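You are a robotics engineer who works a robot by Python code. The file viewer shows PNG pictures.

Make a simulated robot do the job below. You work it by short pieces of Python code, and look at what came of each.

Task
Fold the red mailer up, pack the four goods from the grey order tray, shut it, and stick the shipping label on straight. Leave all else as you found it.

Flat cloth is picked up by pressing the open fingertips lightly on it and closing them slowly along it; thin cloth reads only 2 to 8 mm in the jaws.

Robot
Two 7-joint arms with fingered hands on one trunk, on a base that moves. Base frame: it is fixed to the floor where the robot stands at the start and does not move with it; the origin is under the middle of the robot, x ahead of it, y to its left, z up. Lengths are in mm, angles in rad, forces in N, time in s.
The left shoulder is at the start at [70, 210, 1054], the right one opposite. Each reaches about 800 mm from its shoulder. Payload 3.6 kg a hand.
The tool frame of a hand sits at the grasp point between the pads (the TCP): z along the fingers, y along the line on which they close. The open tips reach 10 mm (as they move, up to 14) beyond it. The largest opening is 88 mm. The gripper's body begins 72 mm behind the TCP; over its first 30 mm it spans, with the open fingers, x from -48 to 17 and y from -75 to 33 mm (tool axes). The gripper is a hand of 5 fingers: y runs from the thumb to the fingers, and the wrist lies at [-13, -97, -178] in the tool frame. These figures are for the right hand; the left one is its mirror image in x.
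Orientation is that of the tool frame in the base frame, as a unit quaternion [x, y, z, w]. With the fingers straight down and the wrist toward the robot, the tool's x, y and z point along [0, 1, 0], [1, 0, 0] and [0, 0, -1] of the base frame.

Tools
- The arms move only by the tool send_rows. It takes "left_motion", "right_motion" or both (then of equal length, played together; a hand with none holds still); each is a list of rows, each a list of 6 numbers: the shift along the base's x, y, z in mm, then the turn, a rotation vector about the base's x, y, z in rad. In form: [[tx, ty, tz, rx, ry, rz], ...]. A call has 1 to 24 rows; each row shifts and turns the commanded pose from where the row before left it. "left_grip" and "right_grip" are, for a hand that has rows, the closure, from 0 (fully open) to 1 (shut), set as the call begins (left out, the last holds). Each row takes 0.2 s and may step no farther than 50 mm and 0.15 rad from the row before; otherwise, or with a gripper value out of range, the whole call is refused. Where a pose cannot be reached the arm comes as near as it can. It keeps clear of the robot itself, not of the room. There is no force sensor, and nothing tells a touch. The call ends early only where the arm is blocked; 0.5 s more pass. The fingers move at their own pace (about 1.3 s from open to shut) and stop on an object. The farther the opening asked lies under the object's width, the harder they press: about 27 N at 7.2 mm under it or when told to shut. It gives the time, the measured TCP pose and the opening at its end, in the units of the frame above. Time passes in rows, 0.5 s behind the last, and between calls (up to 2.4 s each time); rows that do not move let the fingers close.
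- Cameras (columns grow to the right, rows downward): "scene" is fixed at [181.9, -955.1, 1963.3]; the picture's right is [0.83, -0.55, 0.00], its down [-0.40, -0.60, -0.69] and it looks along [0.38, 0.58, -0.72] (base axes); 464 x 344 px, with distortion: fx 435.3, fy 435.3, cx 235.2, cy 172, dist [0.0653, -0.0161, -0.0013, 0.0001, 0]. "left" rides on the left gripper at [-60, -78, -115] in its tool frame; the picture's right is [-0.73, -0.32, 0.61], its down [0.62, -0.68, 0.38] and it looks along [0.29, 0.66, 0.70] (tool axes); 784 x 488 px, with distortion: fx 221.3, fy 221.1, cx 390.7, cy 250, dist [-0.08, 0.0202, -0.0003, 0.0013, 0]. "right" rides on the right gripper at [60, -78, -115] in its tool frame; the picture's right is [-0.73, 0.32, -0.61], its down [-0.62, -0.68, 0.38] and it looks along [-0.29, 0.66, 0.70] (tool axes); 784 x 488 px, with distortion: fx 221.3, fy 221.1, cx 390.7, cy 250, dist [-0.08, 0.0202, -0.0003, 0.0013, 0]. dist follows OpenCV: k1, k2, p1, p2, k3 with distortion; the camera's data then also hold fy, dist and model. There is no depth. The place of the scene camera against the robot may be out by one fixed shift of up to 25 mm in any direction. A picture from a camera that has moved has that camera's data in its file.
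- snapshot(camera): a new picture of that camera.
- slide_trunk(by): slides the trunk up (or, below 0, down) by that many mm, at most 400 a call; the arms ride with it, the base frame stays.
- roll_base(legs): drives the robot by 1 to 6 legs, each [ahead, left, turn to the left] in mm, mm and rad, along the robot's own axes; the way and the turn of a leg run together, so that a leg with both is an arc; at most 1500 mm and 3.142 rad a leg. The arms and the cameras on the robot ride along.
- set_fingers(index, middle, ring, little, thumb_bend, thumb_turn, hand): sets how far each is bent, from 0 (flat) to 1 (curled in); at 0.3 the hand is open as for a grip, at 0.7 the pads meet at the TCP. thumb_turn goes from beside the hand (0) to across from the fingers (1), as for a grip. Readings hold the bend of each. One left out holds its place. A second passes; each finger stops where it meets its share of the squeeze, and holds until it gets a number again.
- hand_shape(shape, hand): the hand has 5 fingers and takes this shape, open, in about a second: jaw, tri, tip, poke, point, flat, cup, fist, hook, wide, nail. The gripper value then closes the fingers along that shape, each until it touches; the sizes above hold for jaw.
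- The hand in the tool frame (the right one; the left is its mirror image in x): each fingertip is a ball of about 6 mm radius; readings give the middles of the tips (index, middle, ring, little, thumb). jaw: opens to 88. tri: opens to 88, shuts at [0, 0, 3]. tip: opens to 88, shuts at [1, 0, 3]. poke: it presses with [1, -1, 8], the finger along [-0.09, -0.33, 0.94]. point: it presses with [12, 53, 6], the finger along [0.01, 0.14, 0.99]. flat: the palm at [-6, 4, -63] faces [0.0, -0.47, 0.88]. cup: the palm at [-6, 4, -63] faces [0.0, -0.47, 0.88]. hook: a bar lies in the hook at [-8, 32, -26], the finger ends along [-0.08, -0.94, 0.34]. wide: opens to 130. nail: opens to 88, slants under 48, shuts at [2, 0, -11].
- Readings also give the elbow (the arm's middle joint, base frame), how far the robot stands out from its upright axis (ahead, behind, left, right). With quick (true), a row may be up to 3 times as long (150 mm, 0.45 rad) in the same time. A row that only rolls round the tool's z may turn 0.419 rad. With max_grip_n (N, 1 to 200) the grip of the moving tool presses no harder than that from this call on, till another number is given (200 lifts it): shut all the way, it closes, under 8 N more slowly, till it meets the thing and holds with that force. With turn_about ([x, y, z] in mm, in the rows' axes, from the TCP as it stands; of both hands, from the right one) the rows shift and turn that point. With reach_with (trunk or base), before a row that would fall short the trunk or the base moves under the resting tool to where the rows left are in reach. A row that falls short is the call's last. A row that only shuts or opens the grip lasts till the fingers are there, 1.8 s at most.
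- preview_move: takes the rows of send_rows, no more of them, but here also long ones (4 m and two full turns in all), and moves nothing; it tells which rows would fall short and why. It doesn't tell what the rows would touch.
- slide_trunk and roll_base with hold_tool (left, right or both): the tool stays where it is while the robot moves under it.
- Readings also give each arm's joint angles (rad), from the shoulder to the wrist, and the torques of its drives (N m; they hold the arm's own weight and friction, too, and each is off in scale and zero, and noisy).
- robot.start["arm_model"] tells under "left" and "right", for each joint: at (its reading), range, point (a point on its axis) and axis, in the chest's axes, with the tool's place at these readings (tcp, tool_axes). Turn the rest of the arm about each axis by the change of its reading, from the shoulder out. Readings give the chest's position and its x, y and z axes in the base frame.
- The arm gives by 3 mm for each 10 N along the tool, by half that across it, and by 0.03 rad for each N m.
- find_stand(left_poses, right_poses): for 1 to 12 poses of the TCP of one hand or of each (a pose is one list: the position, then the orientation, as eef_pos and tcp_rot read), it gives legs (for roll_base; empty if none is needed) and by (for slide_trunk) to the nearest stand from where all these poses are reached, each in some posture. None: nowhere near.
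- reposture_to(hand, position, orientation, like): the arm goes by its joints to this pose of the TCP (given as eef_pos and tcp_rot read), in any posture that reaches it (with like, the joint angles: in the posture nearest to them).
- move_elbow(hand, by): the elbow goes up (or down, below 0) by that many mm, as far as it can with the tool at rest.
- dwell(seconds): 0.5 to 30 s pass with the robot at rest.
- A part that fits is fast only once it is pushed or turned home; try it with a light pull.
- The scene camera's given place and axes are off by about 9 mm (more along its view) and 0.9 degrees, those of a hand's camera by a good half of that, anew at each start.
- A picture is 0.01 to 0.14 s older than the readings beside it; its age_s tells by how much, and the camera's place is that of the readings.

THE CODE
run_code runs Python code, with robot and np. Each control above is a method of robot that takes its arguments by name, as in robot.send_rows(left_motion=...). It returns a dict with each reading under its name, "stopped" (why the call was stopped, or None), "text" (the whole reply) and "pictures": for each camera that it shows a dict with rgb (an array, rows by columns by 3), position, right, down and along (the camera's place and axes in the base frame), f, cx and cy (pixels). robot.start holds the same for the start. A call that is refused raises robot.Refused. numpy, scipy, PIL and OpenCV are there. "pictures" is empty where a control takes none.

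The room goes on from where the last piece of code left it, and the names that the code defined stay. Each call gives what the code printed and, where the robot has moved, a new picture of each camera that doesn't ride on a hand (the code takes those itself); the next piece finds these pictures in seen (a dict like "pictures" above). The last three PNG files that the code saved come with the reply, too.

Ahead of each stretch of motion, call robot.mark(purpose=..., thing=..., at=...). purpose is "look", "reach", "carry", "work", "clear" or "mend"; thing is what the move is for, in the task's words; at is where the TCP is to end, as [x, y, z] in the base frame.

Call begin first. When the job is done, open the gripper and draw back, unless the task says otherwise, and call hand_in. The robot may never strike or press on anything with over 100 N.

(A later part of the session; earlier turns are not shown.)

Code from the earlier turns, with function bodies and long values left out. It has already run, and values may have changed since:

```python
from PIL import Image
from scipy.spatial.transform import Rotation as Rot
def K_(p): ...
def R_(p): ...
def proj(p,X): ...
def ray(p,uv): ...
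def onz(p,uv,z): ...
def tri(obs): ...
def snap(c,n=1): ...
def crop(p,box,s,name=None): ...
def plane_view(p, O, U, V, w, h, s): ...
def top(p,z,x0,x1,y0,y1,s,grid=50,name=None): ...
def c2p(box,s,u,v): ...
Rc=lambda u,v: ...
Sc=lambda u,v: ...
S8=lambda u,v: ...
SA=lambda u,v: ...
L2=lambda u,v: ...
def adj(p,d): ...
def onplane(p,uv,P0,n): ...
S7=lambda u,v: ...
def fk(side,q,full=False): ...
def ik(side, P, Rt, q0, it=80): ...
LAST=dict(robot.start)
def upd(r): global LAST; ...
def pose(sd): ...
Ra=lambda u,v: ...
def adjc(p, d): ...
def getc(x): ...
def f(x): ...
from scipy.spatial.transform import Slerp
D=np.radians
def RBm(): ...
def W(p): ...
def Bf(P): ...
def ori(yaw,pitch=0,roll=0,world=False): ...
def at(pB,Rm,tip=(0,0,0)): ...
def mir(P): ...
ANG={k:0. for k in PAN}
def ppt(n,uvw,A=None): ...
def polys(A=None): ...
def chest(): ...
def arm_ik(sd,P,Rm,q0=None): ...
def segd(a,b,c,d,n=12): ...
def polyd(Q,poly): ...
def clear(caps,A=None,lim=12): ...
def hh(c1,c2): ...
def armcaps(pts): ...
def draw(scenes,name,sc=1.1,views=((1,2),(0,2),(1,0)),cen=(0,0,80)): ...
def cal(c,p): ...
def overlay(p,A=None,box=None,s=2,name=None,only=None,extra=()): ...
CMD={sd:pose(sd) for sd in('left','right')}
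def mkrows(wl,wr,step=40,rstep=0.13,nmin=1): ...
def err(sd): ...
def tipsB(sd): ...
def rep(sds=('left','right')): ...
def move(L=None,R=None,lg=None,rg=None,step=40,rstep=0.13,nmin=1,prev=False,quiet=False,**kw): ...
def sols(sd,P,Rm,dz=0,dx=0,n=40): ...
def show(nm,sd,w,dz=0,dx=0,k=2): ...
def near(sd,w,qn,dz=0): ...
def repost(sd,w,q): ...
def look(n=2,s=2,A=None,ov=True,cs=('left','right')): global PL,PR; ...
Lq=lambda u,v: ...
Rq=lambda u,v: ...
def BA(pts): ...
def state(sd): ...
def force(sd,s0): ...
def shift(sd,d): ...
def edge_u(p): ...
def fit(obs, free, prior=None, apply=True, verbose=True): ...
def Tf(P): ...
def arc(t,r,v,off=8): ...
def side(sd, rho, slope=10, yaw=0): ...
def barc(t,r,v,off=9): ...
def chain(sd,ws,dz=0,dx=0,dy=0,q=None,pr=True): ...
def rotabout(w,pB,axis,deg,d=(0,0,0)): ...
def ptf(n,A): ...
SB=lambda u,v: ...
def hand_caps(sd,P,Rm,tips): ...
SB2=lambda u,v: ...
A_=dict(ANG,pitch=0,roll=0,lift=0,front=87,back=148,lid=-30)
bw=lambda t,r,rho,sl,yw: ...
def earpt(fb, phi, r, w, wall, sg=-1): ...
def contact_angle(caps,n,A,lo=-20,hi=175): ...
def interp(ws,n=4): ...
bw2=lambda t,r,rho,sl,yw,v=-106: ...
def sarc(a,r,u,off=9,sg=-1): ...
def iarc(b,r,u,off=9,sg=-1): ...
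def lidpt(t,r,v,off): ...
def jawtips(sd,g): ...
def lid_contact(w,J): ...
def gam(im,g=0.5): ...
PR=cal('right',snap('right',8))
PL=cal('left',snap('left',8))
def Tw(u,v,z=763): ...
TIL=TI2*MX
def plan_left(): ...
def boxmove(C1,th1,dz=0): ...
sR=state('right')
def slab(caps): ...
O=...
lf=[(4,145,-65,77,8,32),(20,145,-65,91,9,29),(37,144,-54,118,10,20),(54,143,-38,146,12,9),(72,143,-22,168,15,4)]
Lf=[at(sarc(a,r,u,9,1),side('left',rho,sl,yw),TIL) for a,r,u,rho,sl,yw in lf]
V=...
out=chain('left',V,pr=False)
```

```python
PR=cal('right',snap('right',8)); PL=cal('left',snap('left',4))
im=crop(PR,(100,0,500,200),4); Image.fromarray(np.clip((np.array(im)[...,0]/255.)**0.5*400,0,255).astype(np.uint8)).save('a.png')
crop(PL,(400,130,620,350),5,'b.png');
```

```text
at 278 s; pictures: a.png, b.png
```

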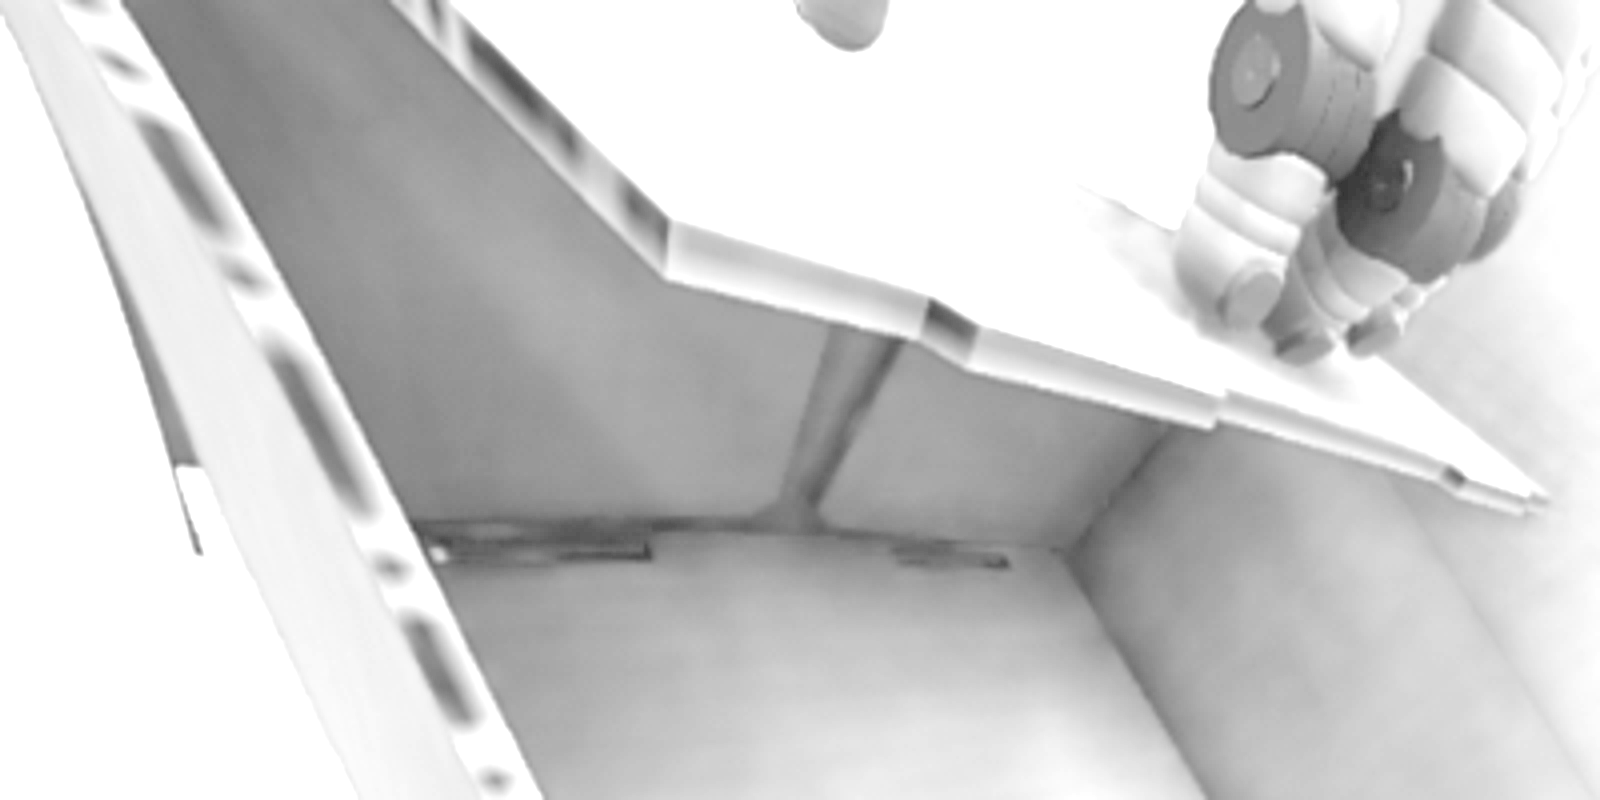

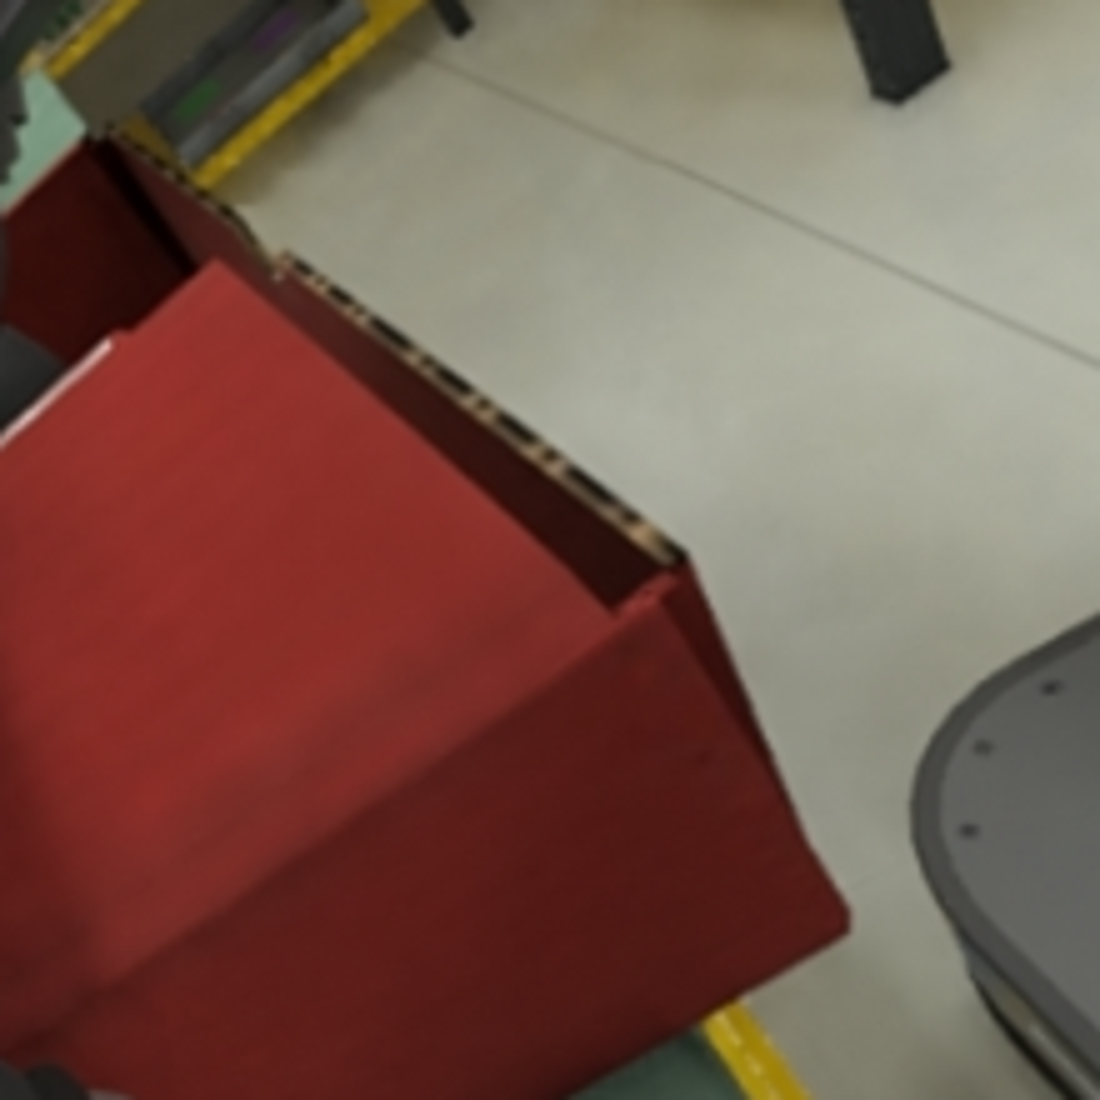

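```python
uu=-4
move(L=[at((uu,109,84),ori(-90,15)),at((uu,108,66),ori(-90,12))],lg=0.38,step=9)
print(tipsB('left'))
move(L=[at((uu,110,45),ori(-90,4))],lg=0.55,step=8)
print(tipsB('left'),force('right',sR))
ANG.update(outL=90,spL=80,inL=70,front=88)
look(4,2)
im=crop(PR,(100,0,500,200),4); Image.fromarray(np.clip((np.array(im)[...,0]/255.)**0.5*330,0,255).astype(np.uint8)).save('a.png')
```

```text
left B [ -1.7 105.3  67.1] err [ 2.3 -2.7  1.1] [-0.  -0.3  0.2] open 54.9 q [0.178, 0.681, -0.557, 1.979, 1.323, -1.131, -0.915]
[[ -7.8  72.1  70.2]
 [  7.3  72.4  71.6]
 [ 21.6  72.   74.7]
 [ 33.   75.9  82.9]
 [ -1.4 137.3  57.5]]
left B [ -3.2 108.1  47.8] err [ 0.8 -1.9  2.8] [ 0.1 -0.3  0.2] open 41.0 q [0.229, 0.656, -0.639, 1.969, 1.164, -1.192, -0.813]
[[ -7.9  82.   46.2]
 [  6.2  79.8  47.5]
 [ 19.5  83.   49.1]
 [ 32.3  83.8  60.7]
 [ -3.1 134.7  44.3]] (array([-2. , -0.5, 24.5]), array([  2.5,   0.7, -21.4]))
at 281 s; pictures: scene, l.png, r.png, a.png
```

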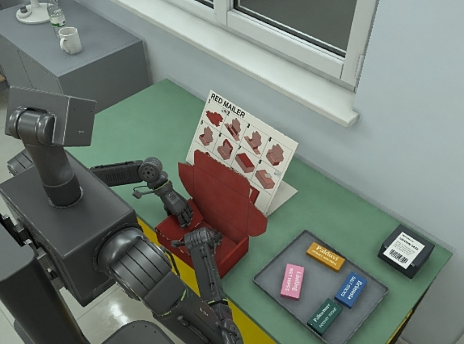

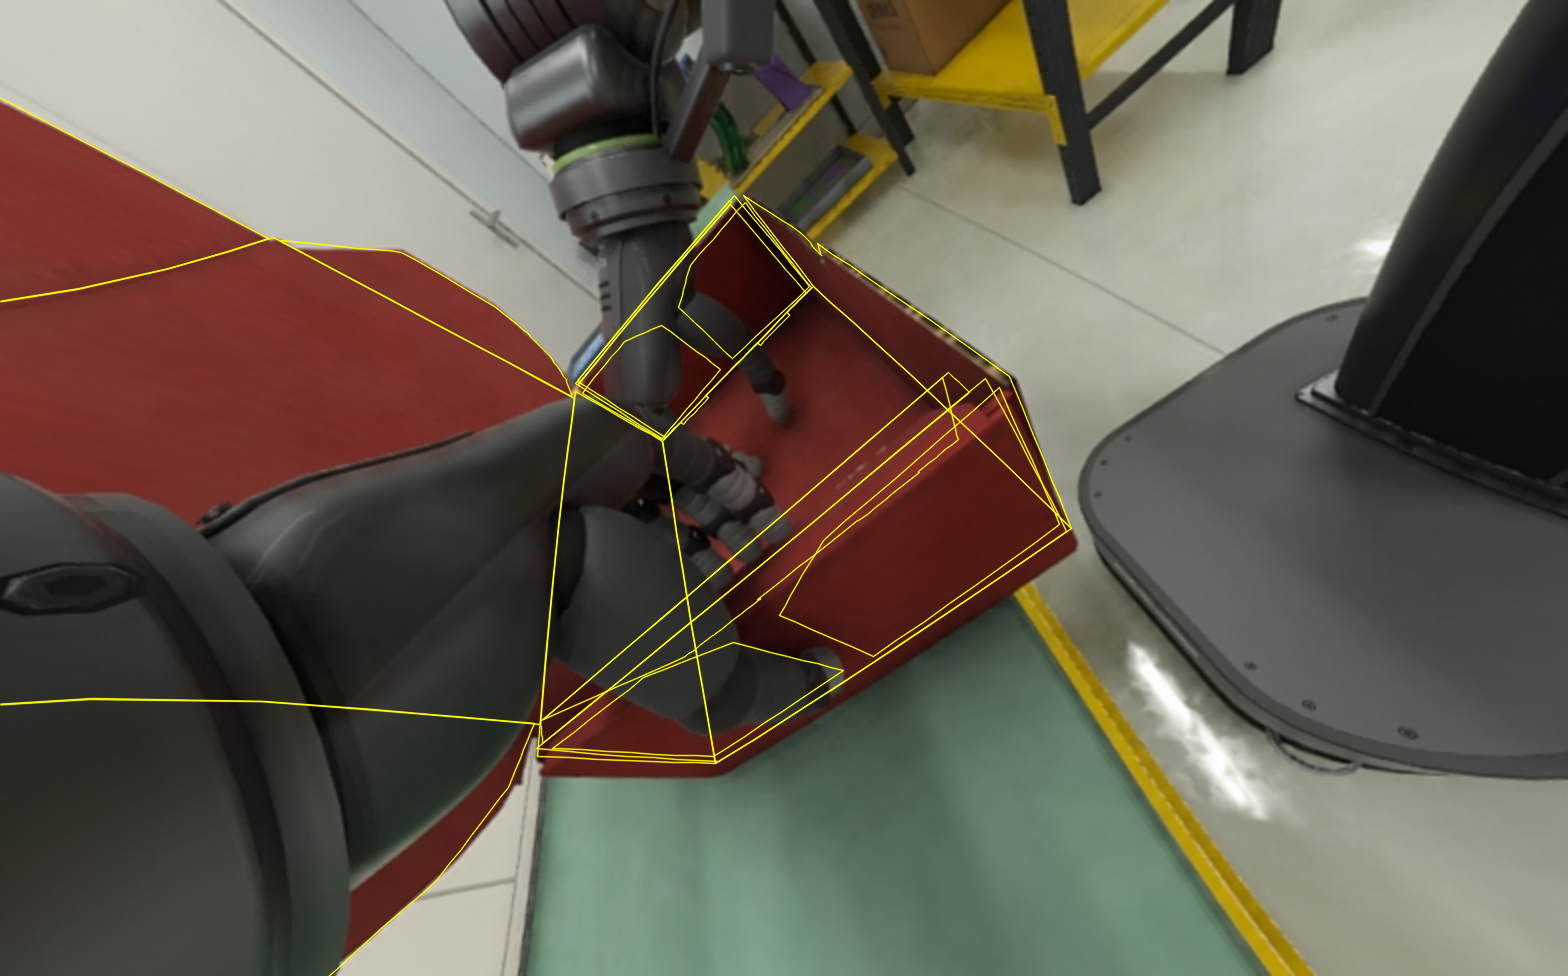

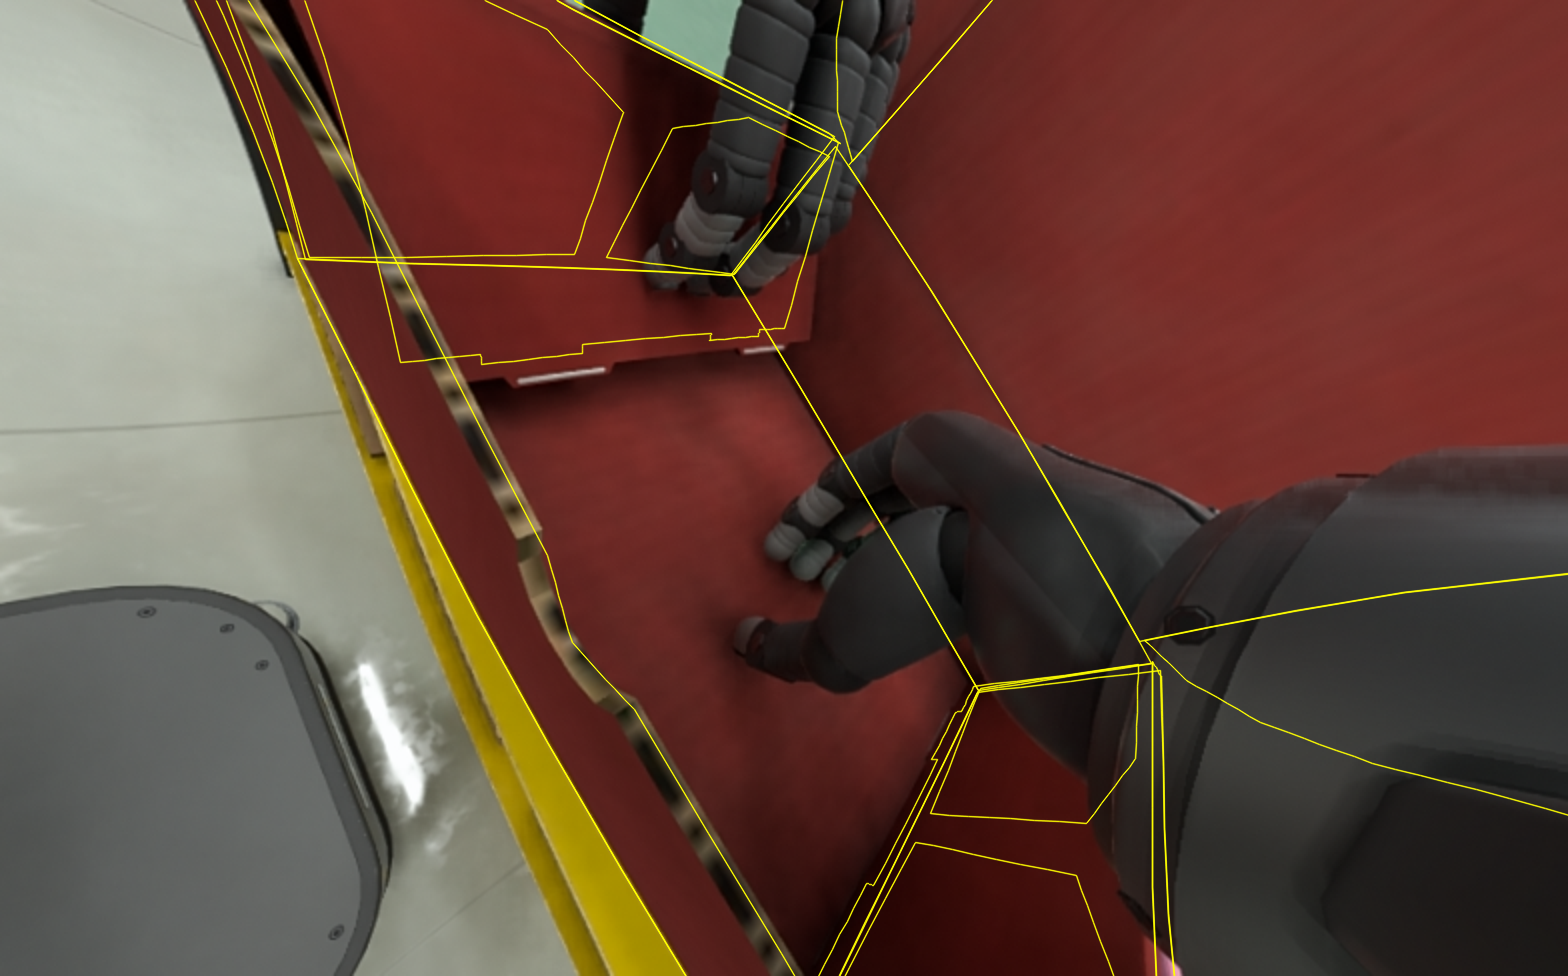

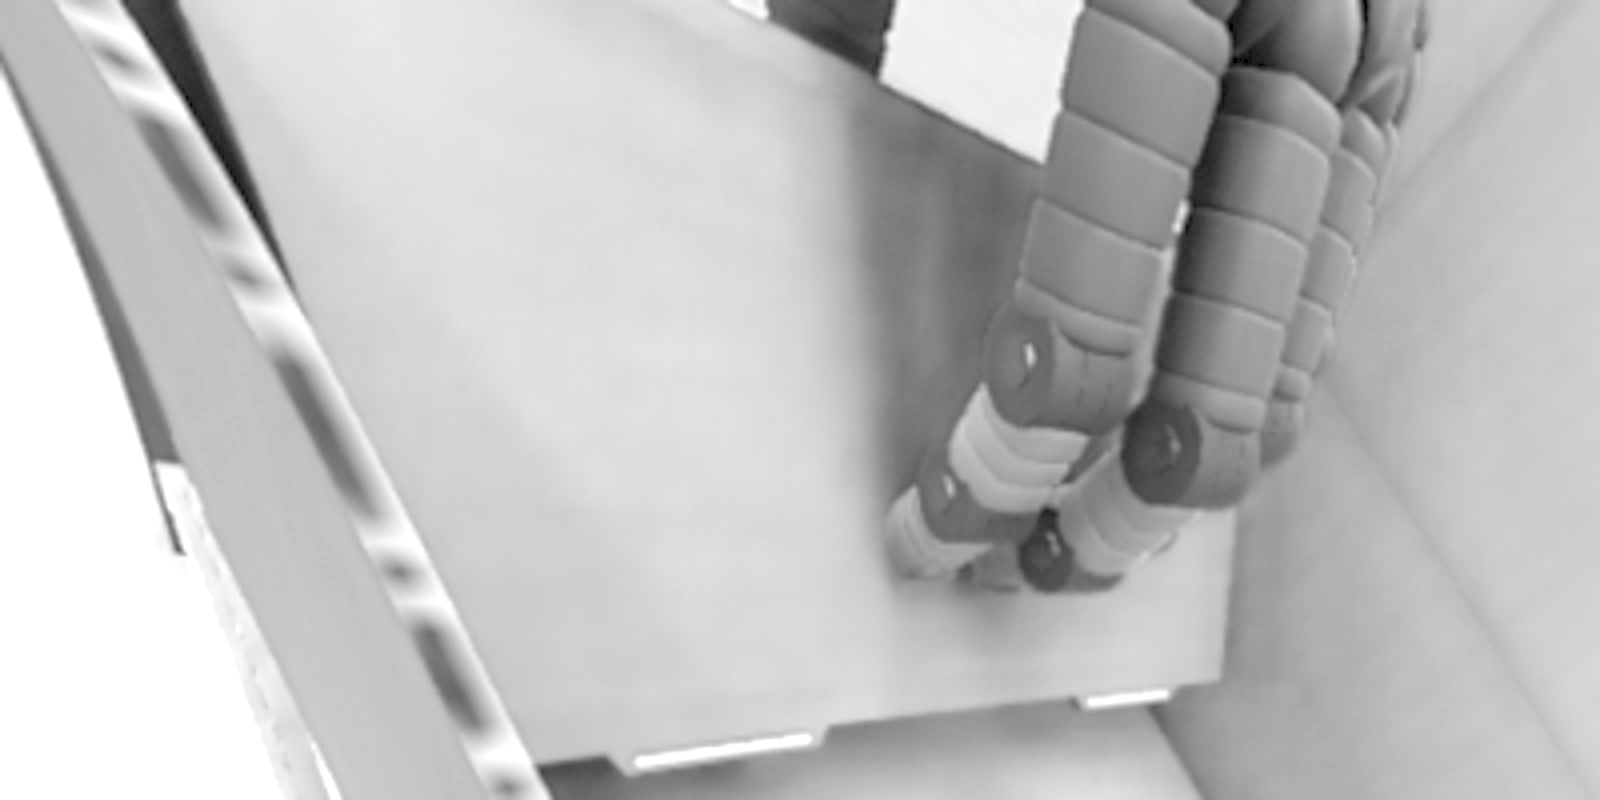

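```python
wP=at((uu,122,33),ori(-90,0))
move(L=[wP,wP,wP],lg=1.0,step=4,max_grip_n=27)
print(tipsB('left'),force('right',sR),LAST['left_fingertips'])
ANG.update(outL=90,spL=90,inL=90)
look(4,2)
im=crop(PR,(100,0,500,200),4); Image.fromarray(np.clip((np.array(im)[...,0]/255.)**0.5*330,0,255).astype(np.uint8)).save('a.png')
```

```text
left B [ -3.6 120.3  38.1] err [ 0.4 -1.7  5.1] [-0.1 -0.3  0.1] open 21.1 q [0.274, 0.702, -0.714, 1.962, 1.14, -1.176, -0.777]
[[ -8.5 104.1  34.4]
 [  6.8 104.6  35.5]
 [ 19.7 104.4  37.6]
 [ 31.8 105.7  49.3]
 [ -3.3 133.1  37.7]] (array([-2.8, -2.1, 26.2]), array([  2. ,   0.9, -21. ])) [[-4.9, 16.2, 3.7], [10.4, 15.7, 2.7], [23.3, 16.0, 0.7], [35.5, 14.7, -11.0], [0.3, -12.8, 0.4]]
at 283 s; pictures: scene, l.png, r.png, a.png
```

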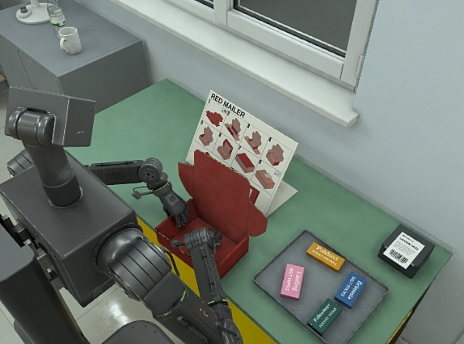

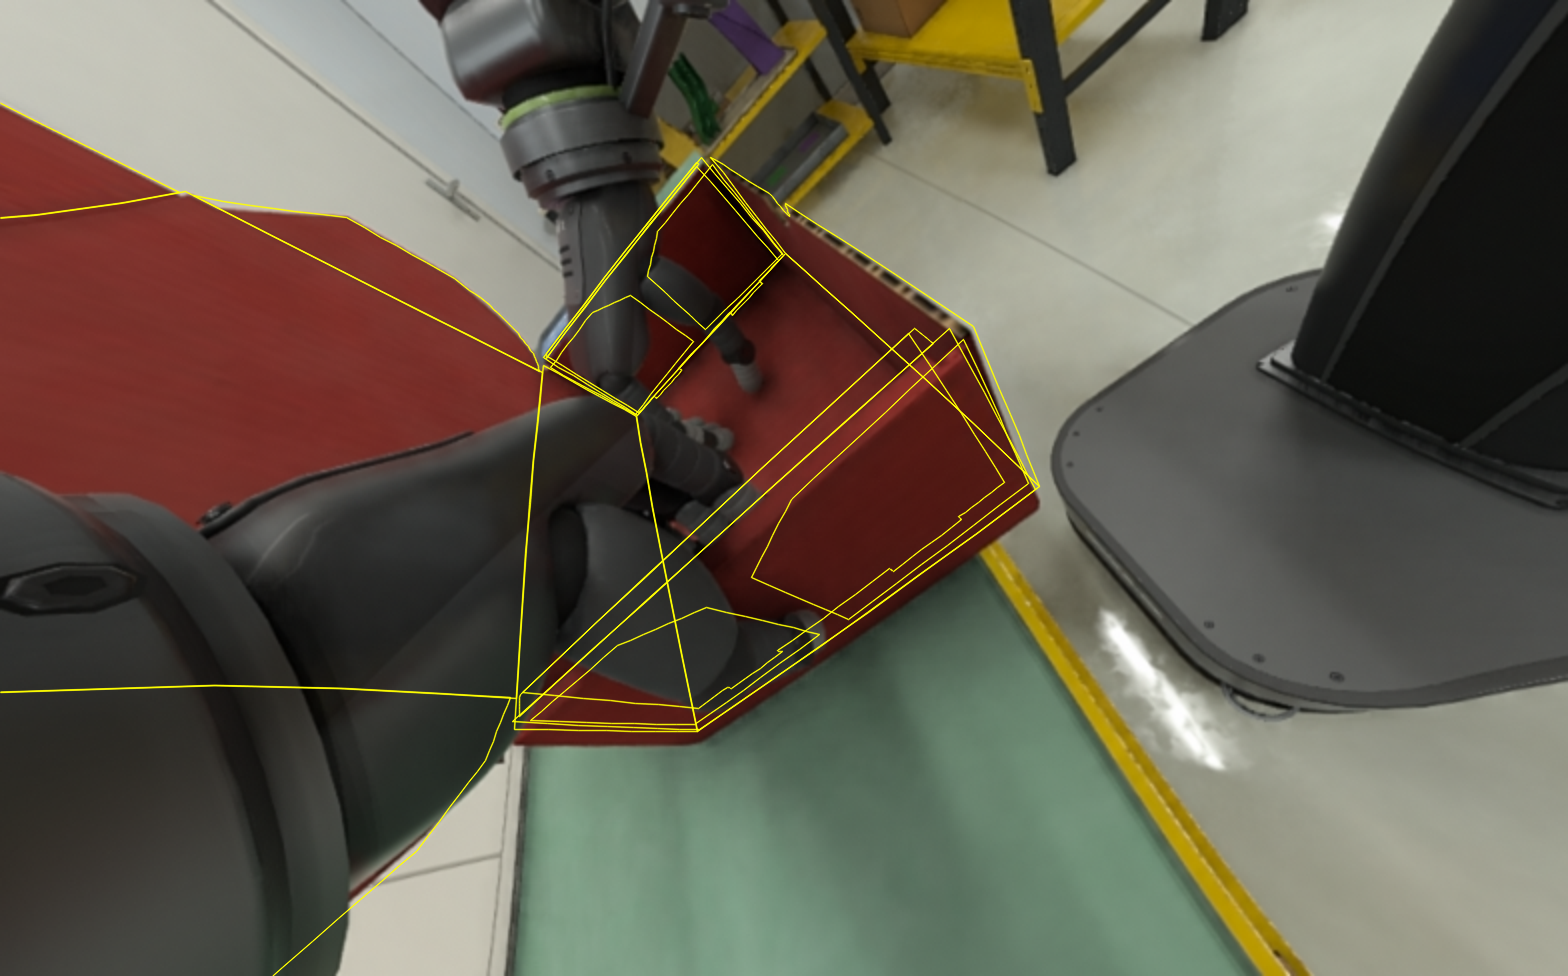

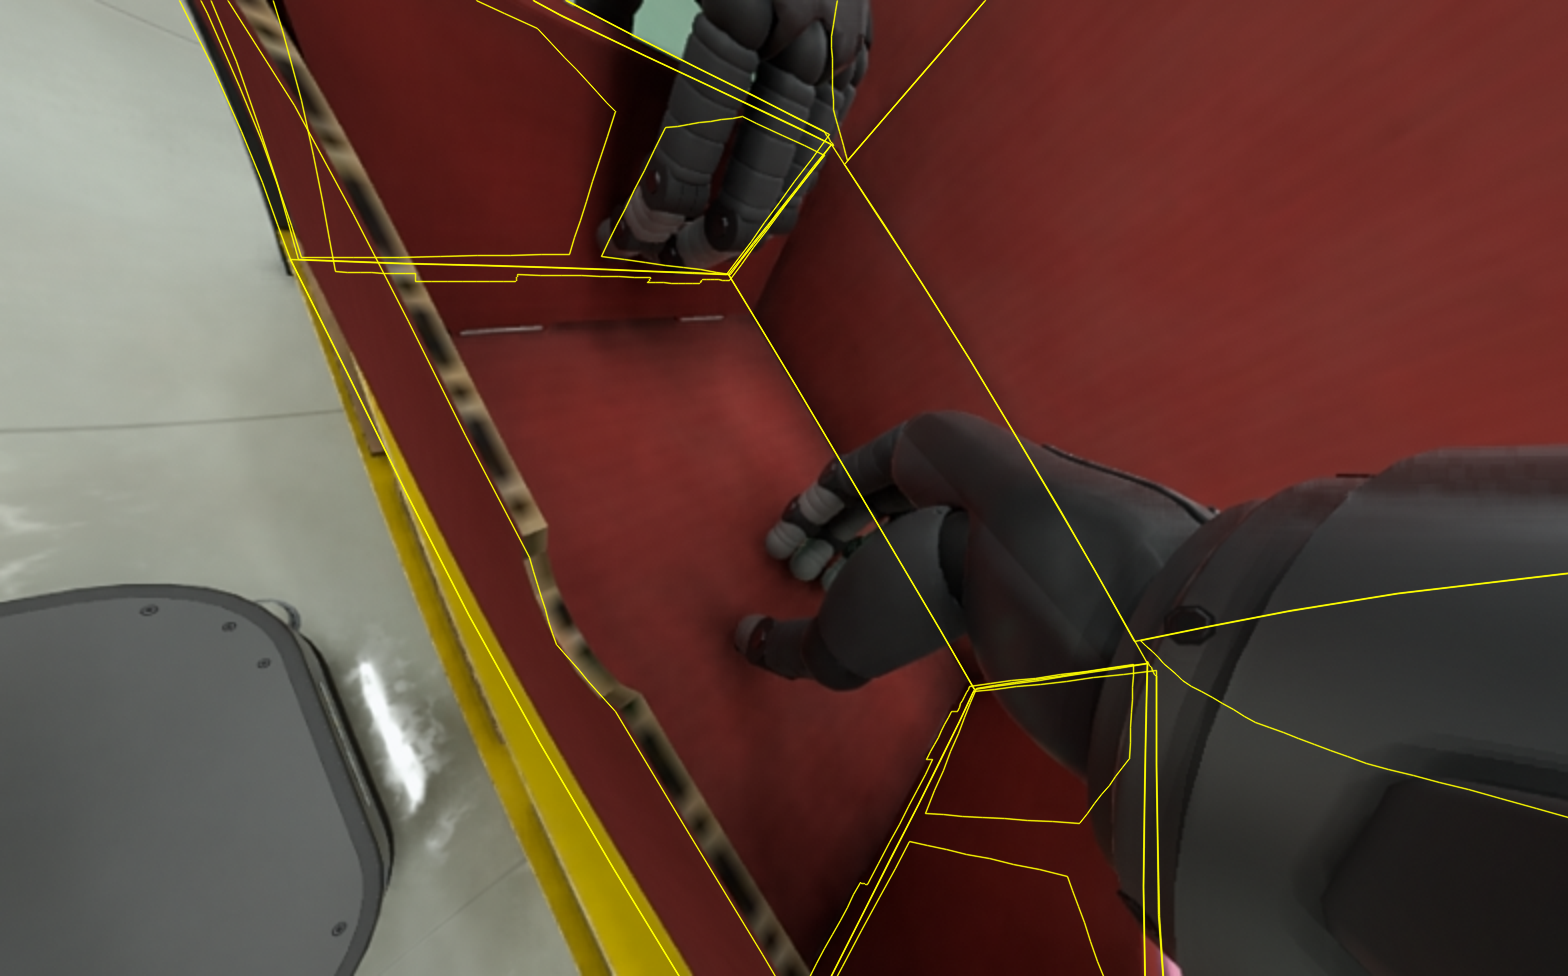

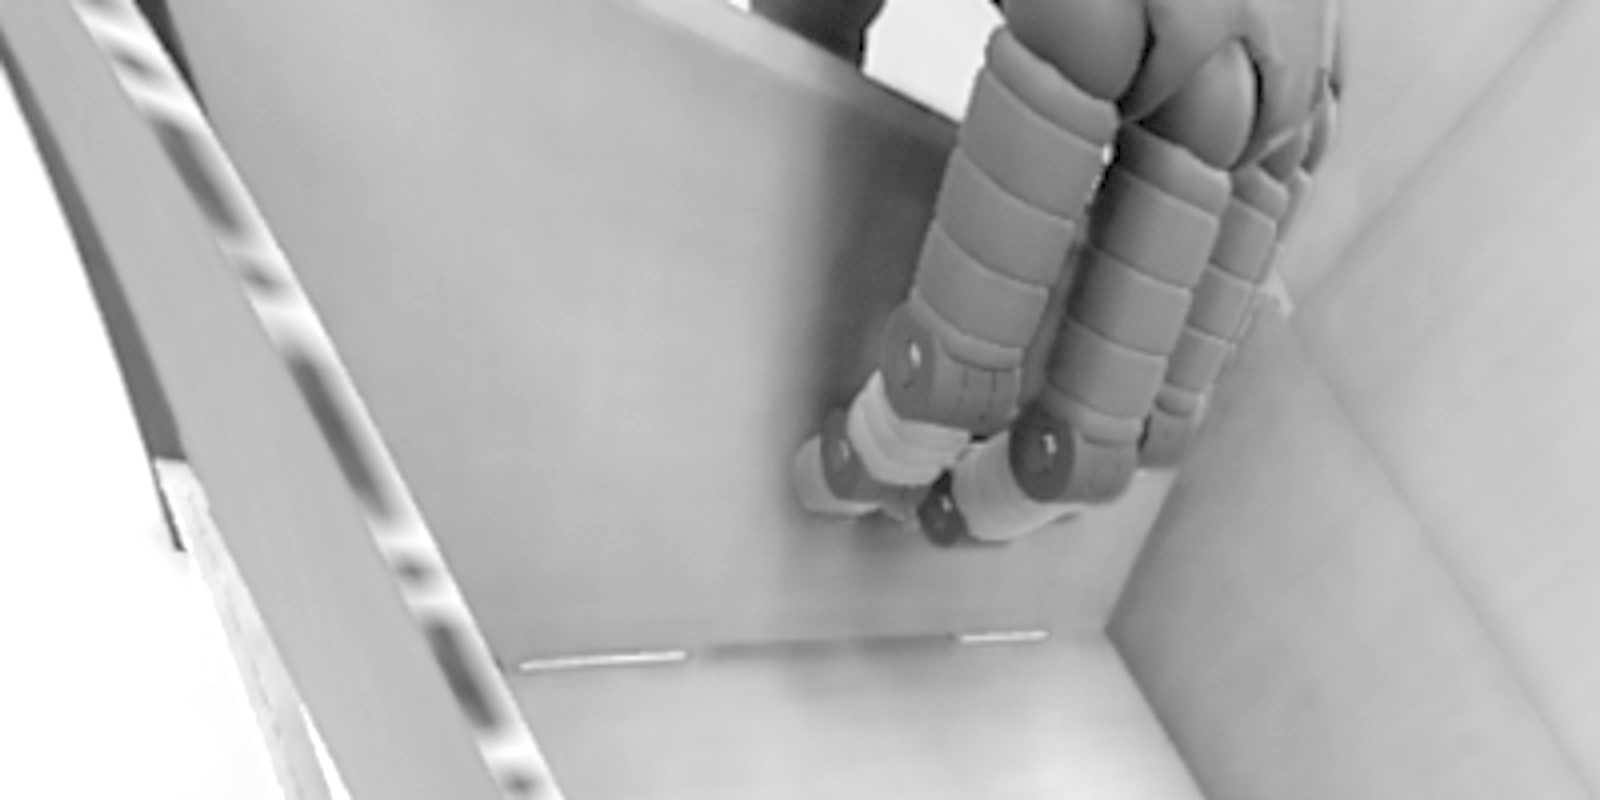

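```python
th_t=np.array([uu,133+1.7,33.])
w1=rotabout(CMD['left'],th_t,(1,0,0),-9,(0,0,5.5))
print((RBm().T@w1[1])[:,2], (RBm().T@ori(-90,9))[:,2])
move(L=[w1,w1,w1],step=3,rstep=0.04)
print(tipsB('left'),force('right',sR),LAST['left_fingertips'])
look(4,2,cs=('left',))
im=crop(PR,(100,0,500,200),4); Image.fromarray(np.clip((np.array(im)[...,0]/255.)**0.5*330,0,255).astype(np.uint8)).save('a.png')
```

```text
[-0.    -0.156 -0.988] [ 0.    -0.156 -0.988]
left B [ -3.1 124.1  40. ] err [ 0.9  2.  -0.5] [0.4 0.  0.4] open 9.4 q [0.204, 0.735, -0.642, 1.929, 1.316, -1.072, -0.932]
[[-10.1 117.1  39.4]
 [  5.6 116.7  40.2]
 [ 20.1 115.7  42.1]
 [ 32.3 115.1  51.6]
 [ -3.2 132.5  37.9]] (array([-5.2, -4.6, 28.8]), array([  1.7,   1.1, -20.3])) [[-7.1, 6.8, 1.6], [8.6, 7.4, 0.9], [23.1, 8.8, -0.8], [35.3, 10.9, -10.1], [-0.1, -8.6, 0.8]]
at 285 s; pictures: scene, l.png, a.png
```

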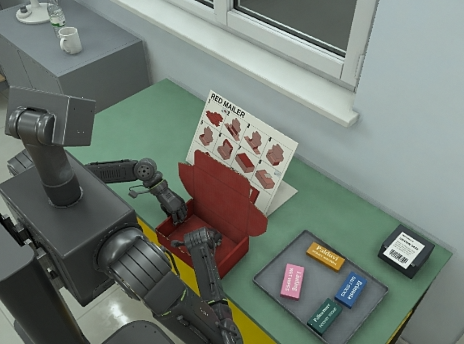

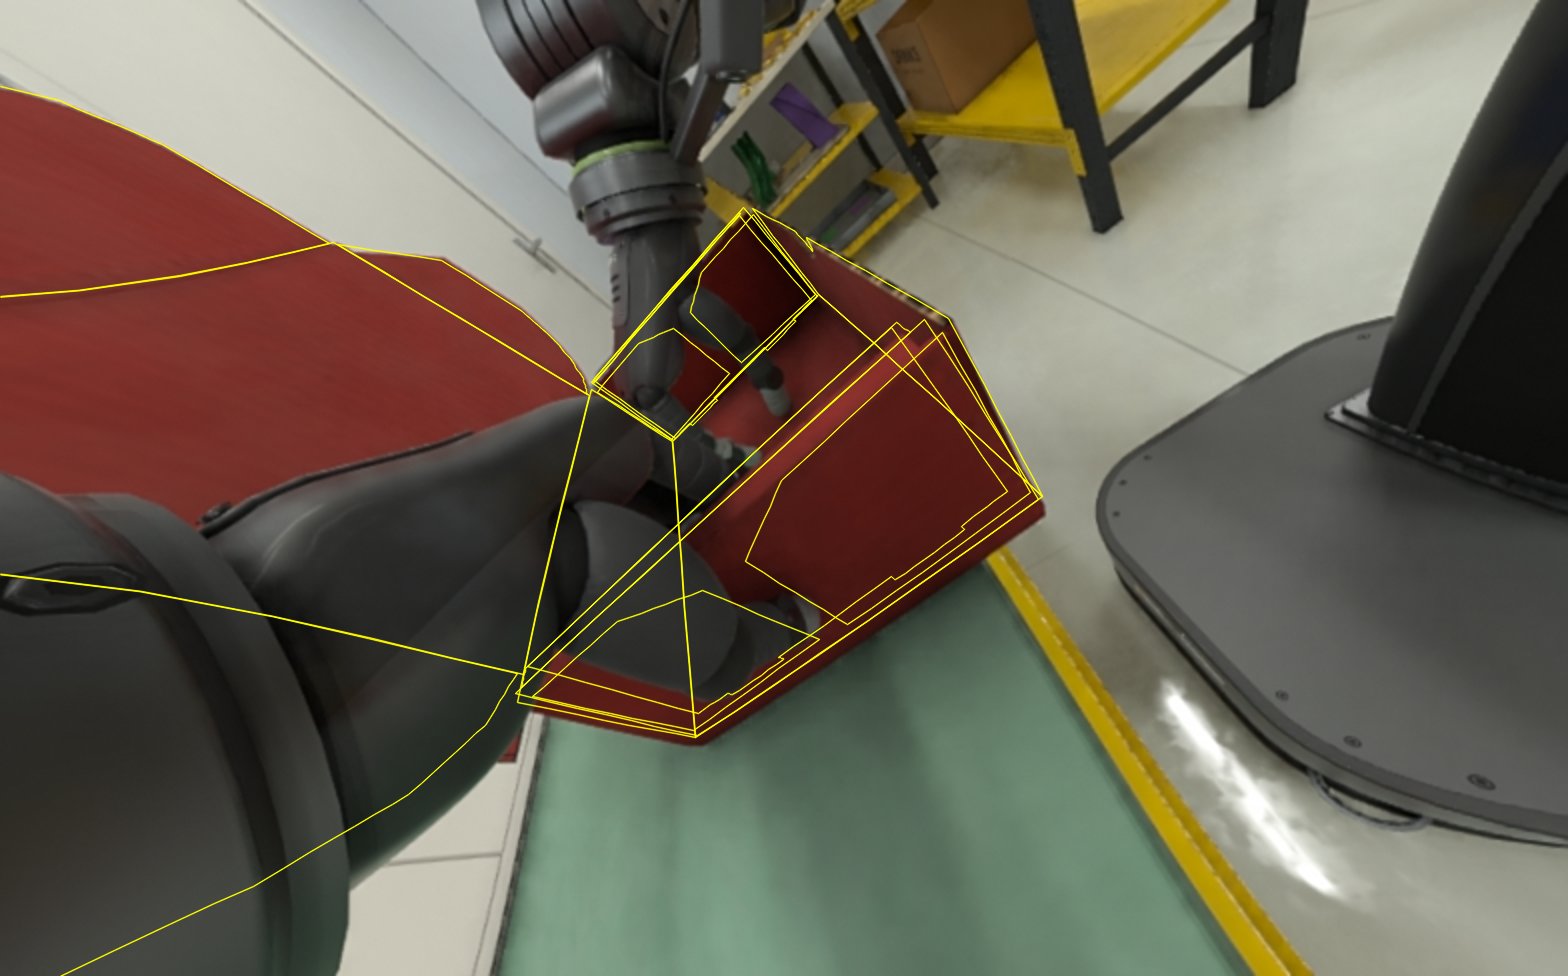

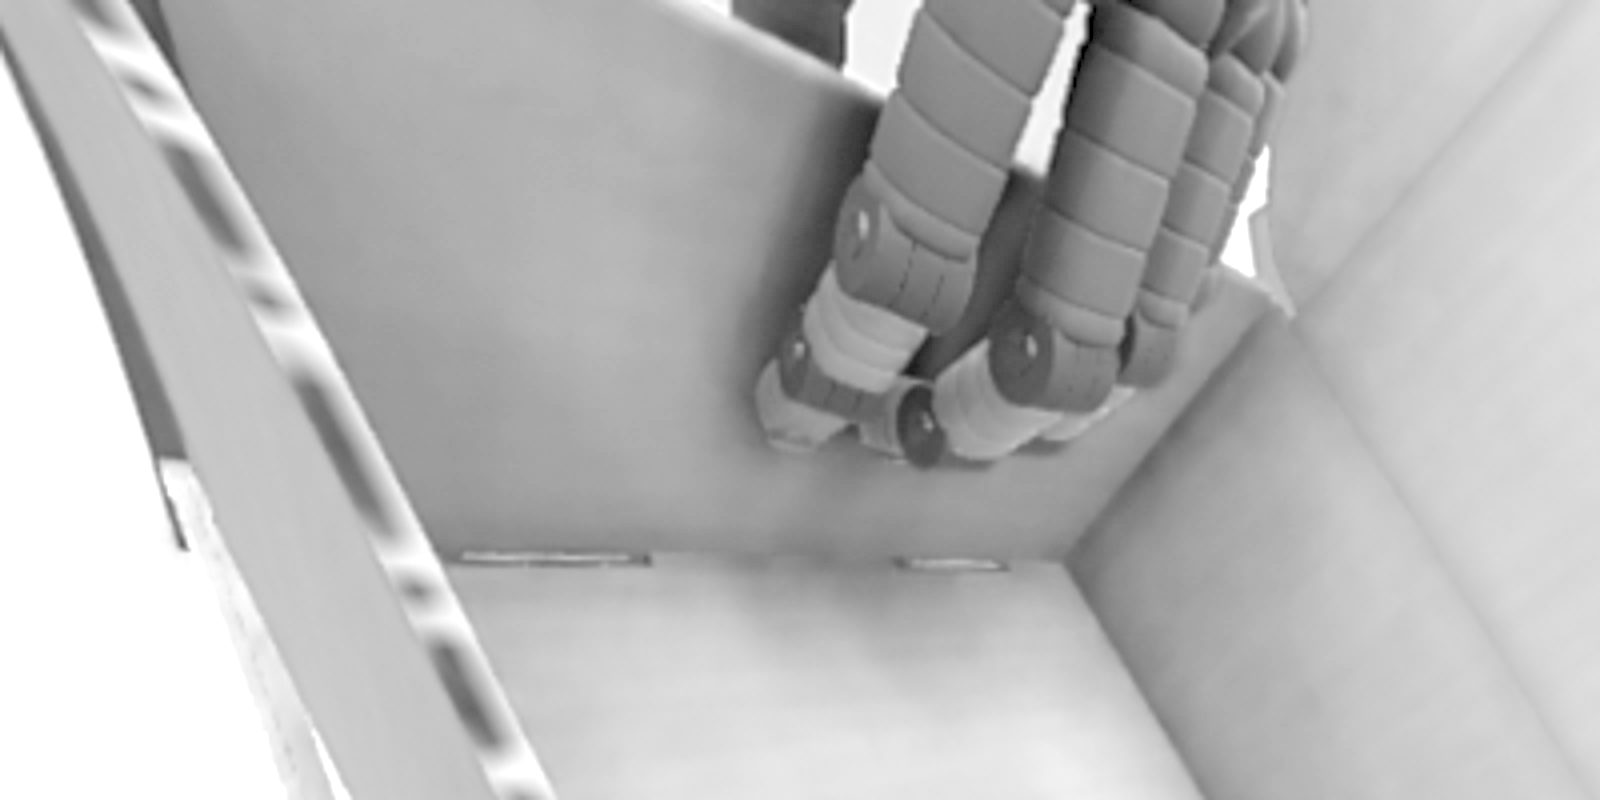

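```python
sL=state('left')
w2=at((uu,123,29),ori(-90,3))
r=move(L=[w2,w2],step=3,rstep=0.04)
print(force('left',sL),tipsB('left'))
print(r['text'][:300]); print([k for k in r.keys()])
look(4,2,cs=())
im=crop(PR,(100,0,500,200),4); Image.fromarray(np.clip((np.array(im)[...,0]/255.)**0.5*330,0,255).astype(np.uint8)).save('a.png')
crop(PR,(190,120,380,160),8,'b.png');
```

```text
left B [ -1.6 122.2  36.7] err [ 2.4 -0.8  7.7] [ 0.3 -0.5  0.4] open 10.0 q [0.253, 0.716, -0.691, 1.944, 1.194, -1.131, -0.829]
(array([ 0.4,  1.7, 22.4]), array([ 2.9, -0. , -3.4])) [[-11.6 114.7  36.3]
 [  7.1 114.8  36.2]
 [ 21.  112.9  38.2]
 [ 33.4 113.5  47.6]
 [ -3.4 131.2  35.9]]
clock: 286.5
left_eef_pos: [498.2, -67.3, 799.7]
left_tcp_rot: [0.988, 0.151, 0.008, 0.023]
left_opening: 10.0
left_shape: jaw
left_bend: [0.7, 0.7, 0.69, 0.69, 0.65, 1.0]
left_fingertips: [[-10.1, 7.4, 0.7], [8.6, 7.4, 0.9], [22.5, 9.5, -0.8], [35.0, 9.4, -10.2], [-1.8, -9.0, 0.4]]
left_joint angle
['stopped', 'text', 'clock', 'left_eef_pos', 'left_tcp_rot', 'left_opening', 'left_shape', 'left_bend', 'left_fingertips', 'left_joint angles', 'left_joint torques', 'left_elbow', 'right_eef_pos', 'right_tcp_rot', 'right_opening', 'right_shape', 'right_bend', 'right_fingertips', 'right_joint angles', 'right_joint torques', 'right_elbow', "left joints allow a turn about the tool's z of", 'trunk travel left (down, up)', 'robot x, y, heading', 'stands out', 'chest position', 'chest axes', 'pictures']
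at 287 s; pictures: scene, a.png, b.png
```

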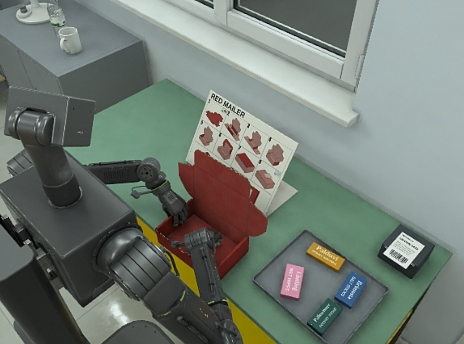

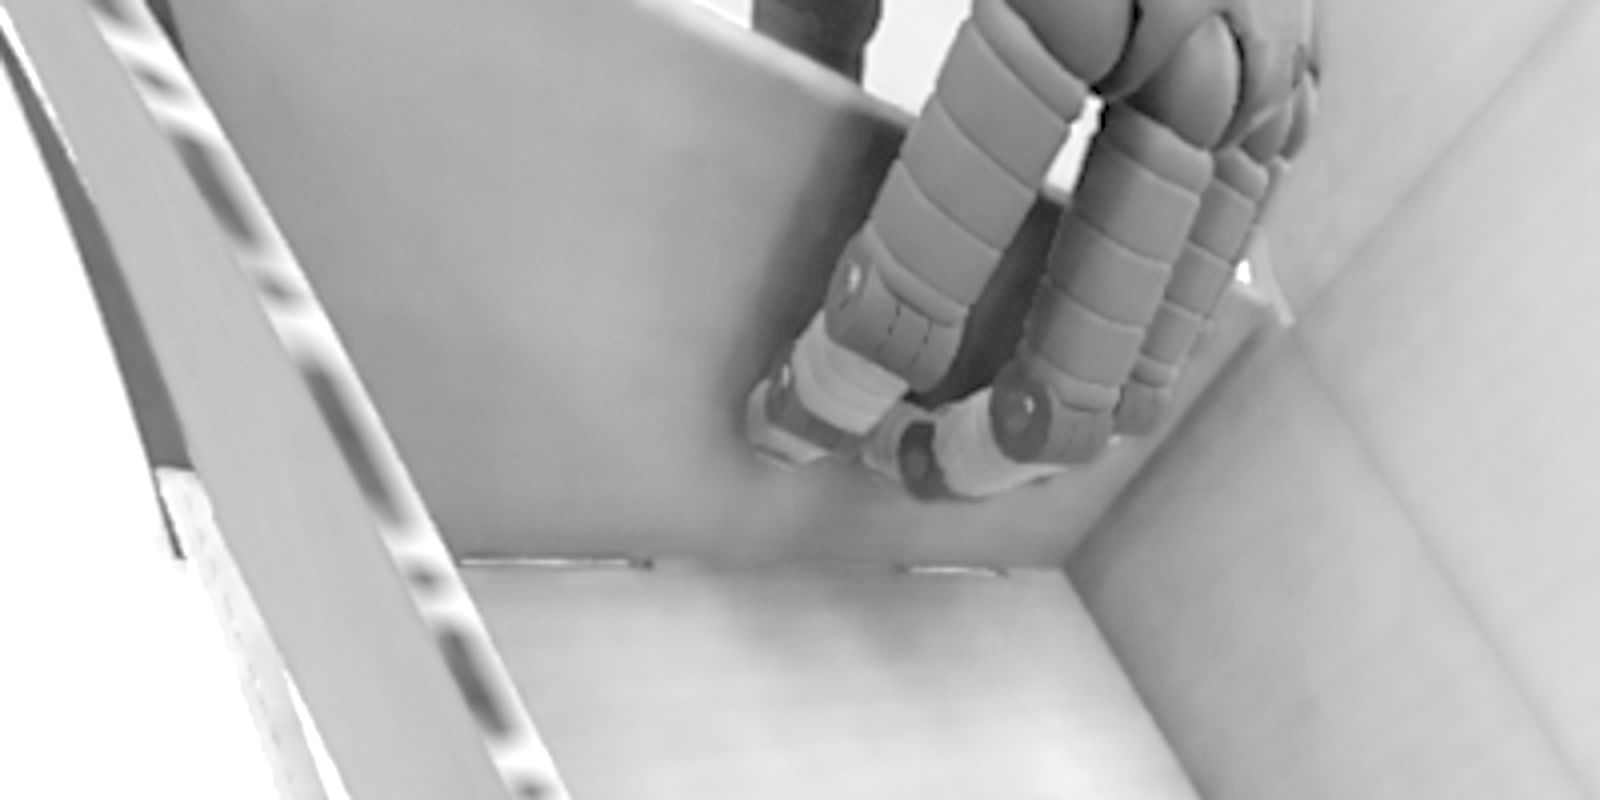

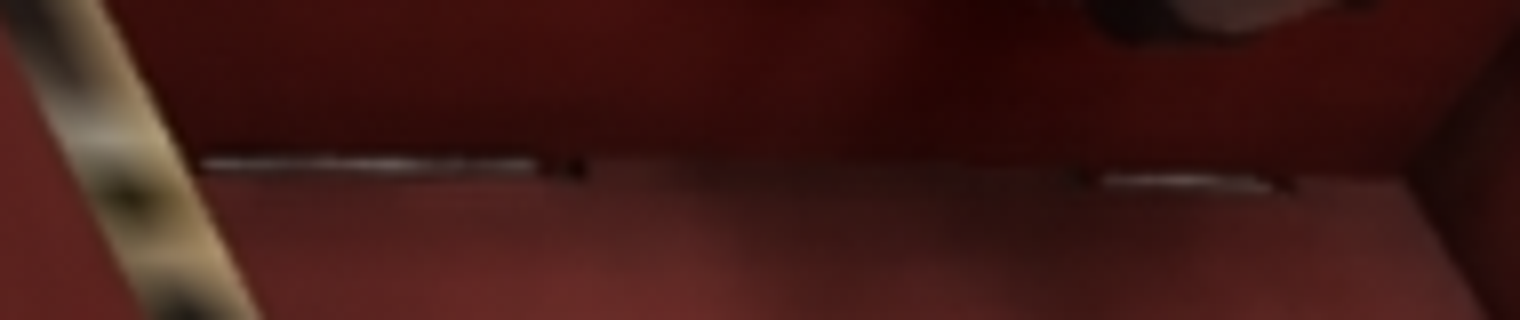

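```python
def Hside(sd,psi,slope):
    sg=1 if sd=='left' else -1
    z0=np.array([np.sin(D(psi)),-sg*np.cos(D(psi)),0]); y=np.array([np.cos(D(psi)),sg*np.sin(D(psi)),0])
    z=z0*np.cos(D(slope))+np.array([0,0,-np.sin(D(slope))])
    return RBm()@np.c_[np.cross(y,z),y,z]
def TT(g): return np.array([0,-50+42*g,1+2.5*g])
def thp(sd,hu,phi,r,w,psi,slope,g,off=9):
    sg=1 if sd=='left' else -1
    f=r*np.sin(D(phi))-off*np.cos(D(phi)); o=r*np.cos(D(phi))+off*np.sin(D(phi))
    return at((hu-f,sg*(114+o),w),Hside(sd,psi,slope),TT(g))
print(ppt('duL',(228,114)),ppt('duL',(228,184)),ANG)
hu=ppt('duL',(228,114))[0]
def plan_dust(sd,hu,wt=146,sl=18):
    sg=1 if sd=='left' else -1
    A=[at((hu+24,sg*205,wt),Hside(sd,0,sl+6),TT(.3)),at((hu+16,sg*174,wt),Hside(sd,-2,sl),TT(.3))]
    S=[thp(sd,hu,p,r,wt,ps,sl,.3) for p,r,ps in [(20,58,-6),(45,59,-12),(70,58,-19),(92,55,-25)]]
    Q=[(thp(sd,hu,p,r,wt,ps,sl,g),g) for p,r,ps,g in [(115,52,-15,.44),(140,48,-9,.62),(163,46,-5,.79)]]
    return A,S,Q
A_,S_,Q_=plan_dust('left',hu)
U=[at((-4,124,70),ori(-90,4)),at((-2,128,108),ori(-84,10))]
Rm_=Rot.from_matrix([U[1][1],A_[0][1]]); from scipy.spatial.transform import Slerp
sl_=Slerp([0,1],Rm_)
U+=[(W((30,195,132)),sl_(0.4).as_matrix()),(W((85,222,144)),sl_(0.75).as_matrix())]
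out=chain('left',interp([CMD['left']]+U+A_,2)+S_+[q for q,g in Q_])
for w in interp(U+A_,3): print(Bf(w[0]).round(),clear(hand_caps('left',*w,jawtips('left',.3)),lim=10))
for w,g in [(s,.3) for s in S_]+Q_:
    print(Bf(w[0]+jawtips('left',g)@w[1].T).round()[[0,1,4]].tolist(),hh(hand_caps('right',*pose('right'),LAST['right_fingertips']),hand_caps('left',*w,jawtips('left',g))),{k:v for k,v in clear(hand_caps('left',*w,jawtips('left',g)),lim=8).items() if k[1]!='duL'})
```

```text
[[ 92.245 114.    144.218]] [[ 92.245 184.    144.218]] {'base': 0.0, 'front': 88, 'back': 87.35389286971484, 'lid': -1.7510563899588947, 'tuck': 0.0, 'eFL': 88, 'eBL': 89, 'outL': 90, 'spL': 90, 'inL': 90, 'duL': 0.0, 'eFR': 90, 'eBR': 90, 'outR': 90, 'spR': 90, 'inR': 90, 'duR': 0.0, 'pitch': 0, 'roll': 0, 'lift': 0}
Traceback (most recent call last):
  File "code155", line 19, in <module>
    A_,S_,Q_=plan_dust('left',hu)
             ~~~~~~~~~^^^^^^^^^^^
  File "code155", line 15, in plan_dust
    A=[at((hu+24,sg*205,wt),Hside(sd,0,sl+6),TT(.3)),at((hu+16,sg*174,wt),Hside(sd,-2,sl),TT(.3))]
       ~~^^^^^^^^^^^^^^^^^^^^^^^^^^^^^^^^^^^^^^^^^^^
  File "code10", line 13, in at
    def at(pB,Rm,tip=(0,0,0)): return (W(pB)-Rm@np.array(tip,float),Rm)
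                                       ~^^^^
  File "code10", line 6, in W
    def W(p): return BOX['C']+np.array(p,float)@RBm().T
                              ~~~~~~~~^^^^^^^^^
ValueError: setting an array element with a sequence. The requested array has an inhomogeneous shape after 1 dimensions. The detected shape was (3,) + inhomogeneous part.
at 287 s; pictures: none, as the robot has not moved
```

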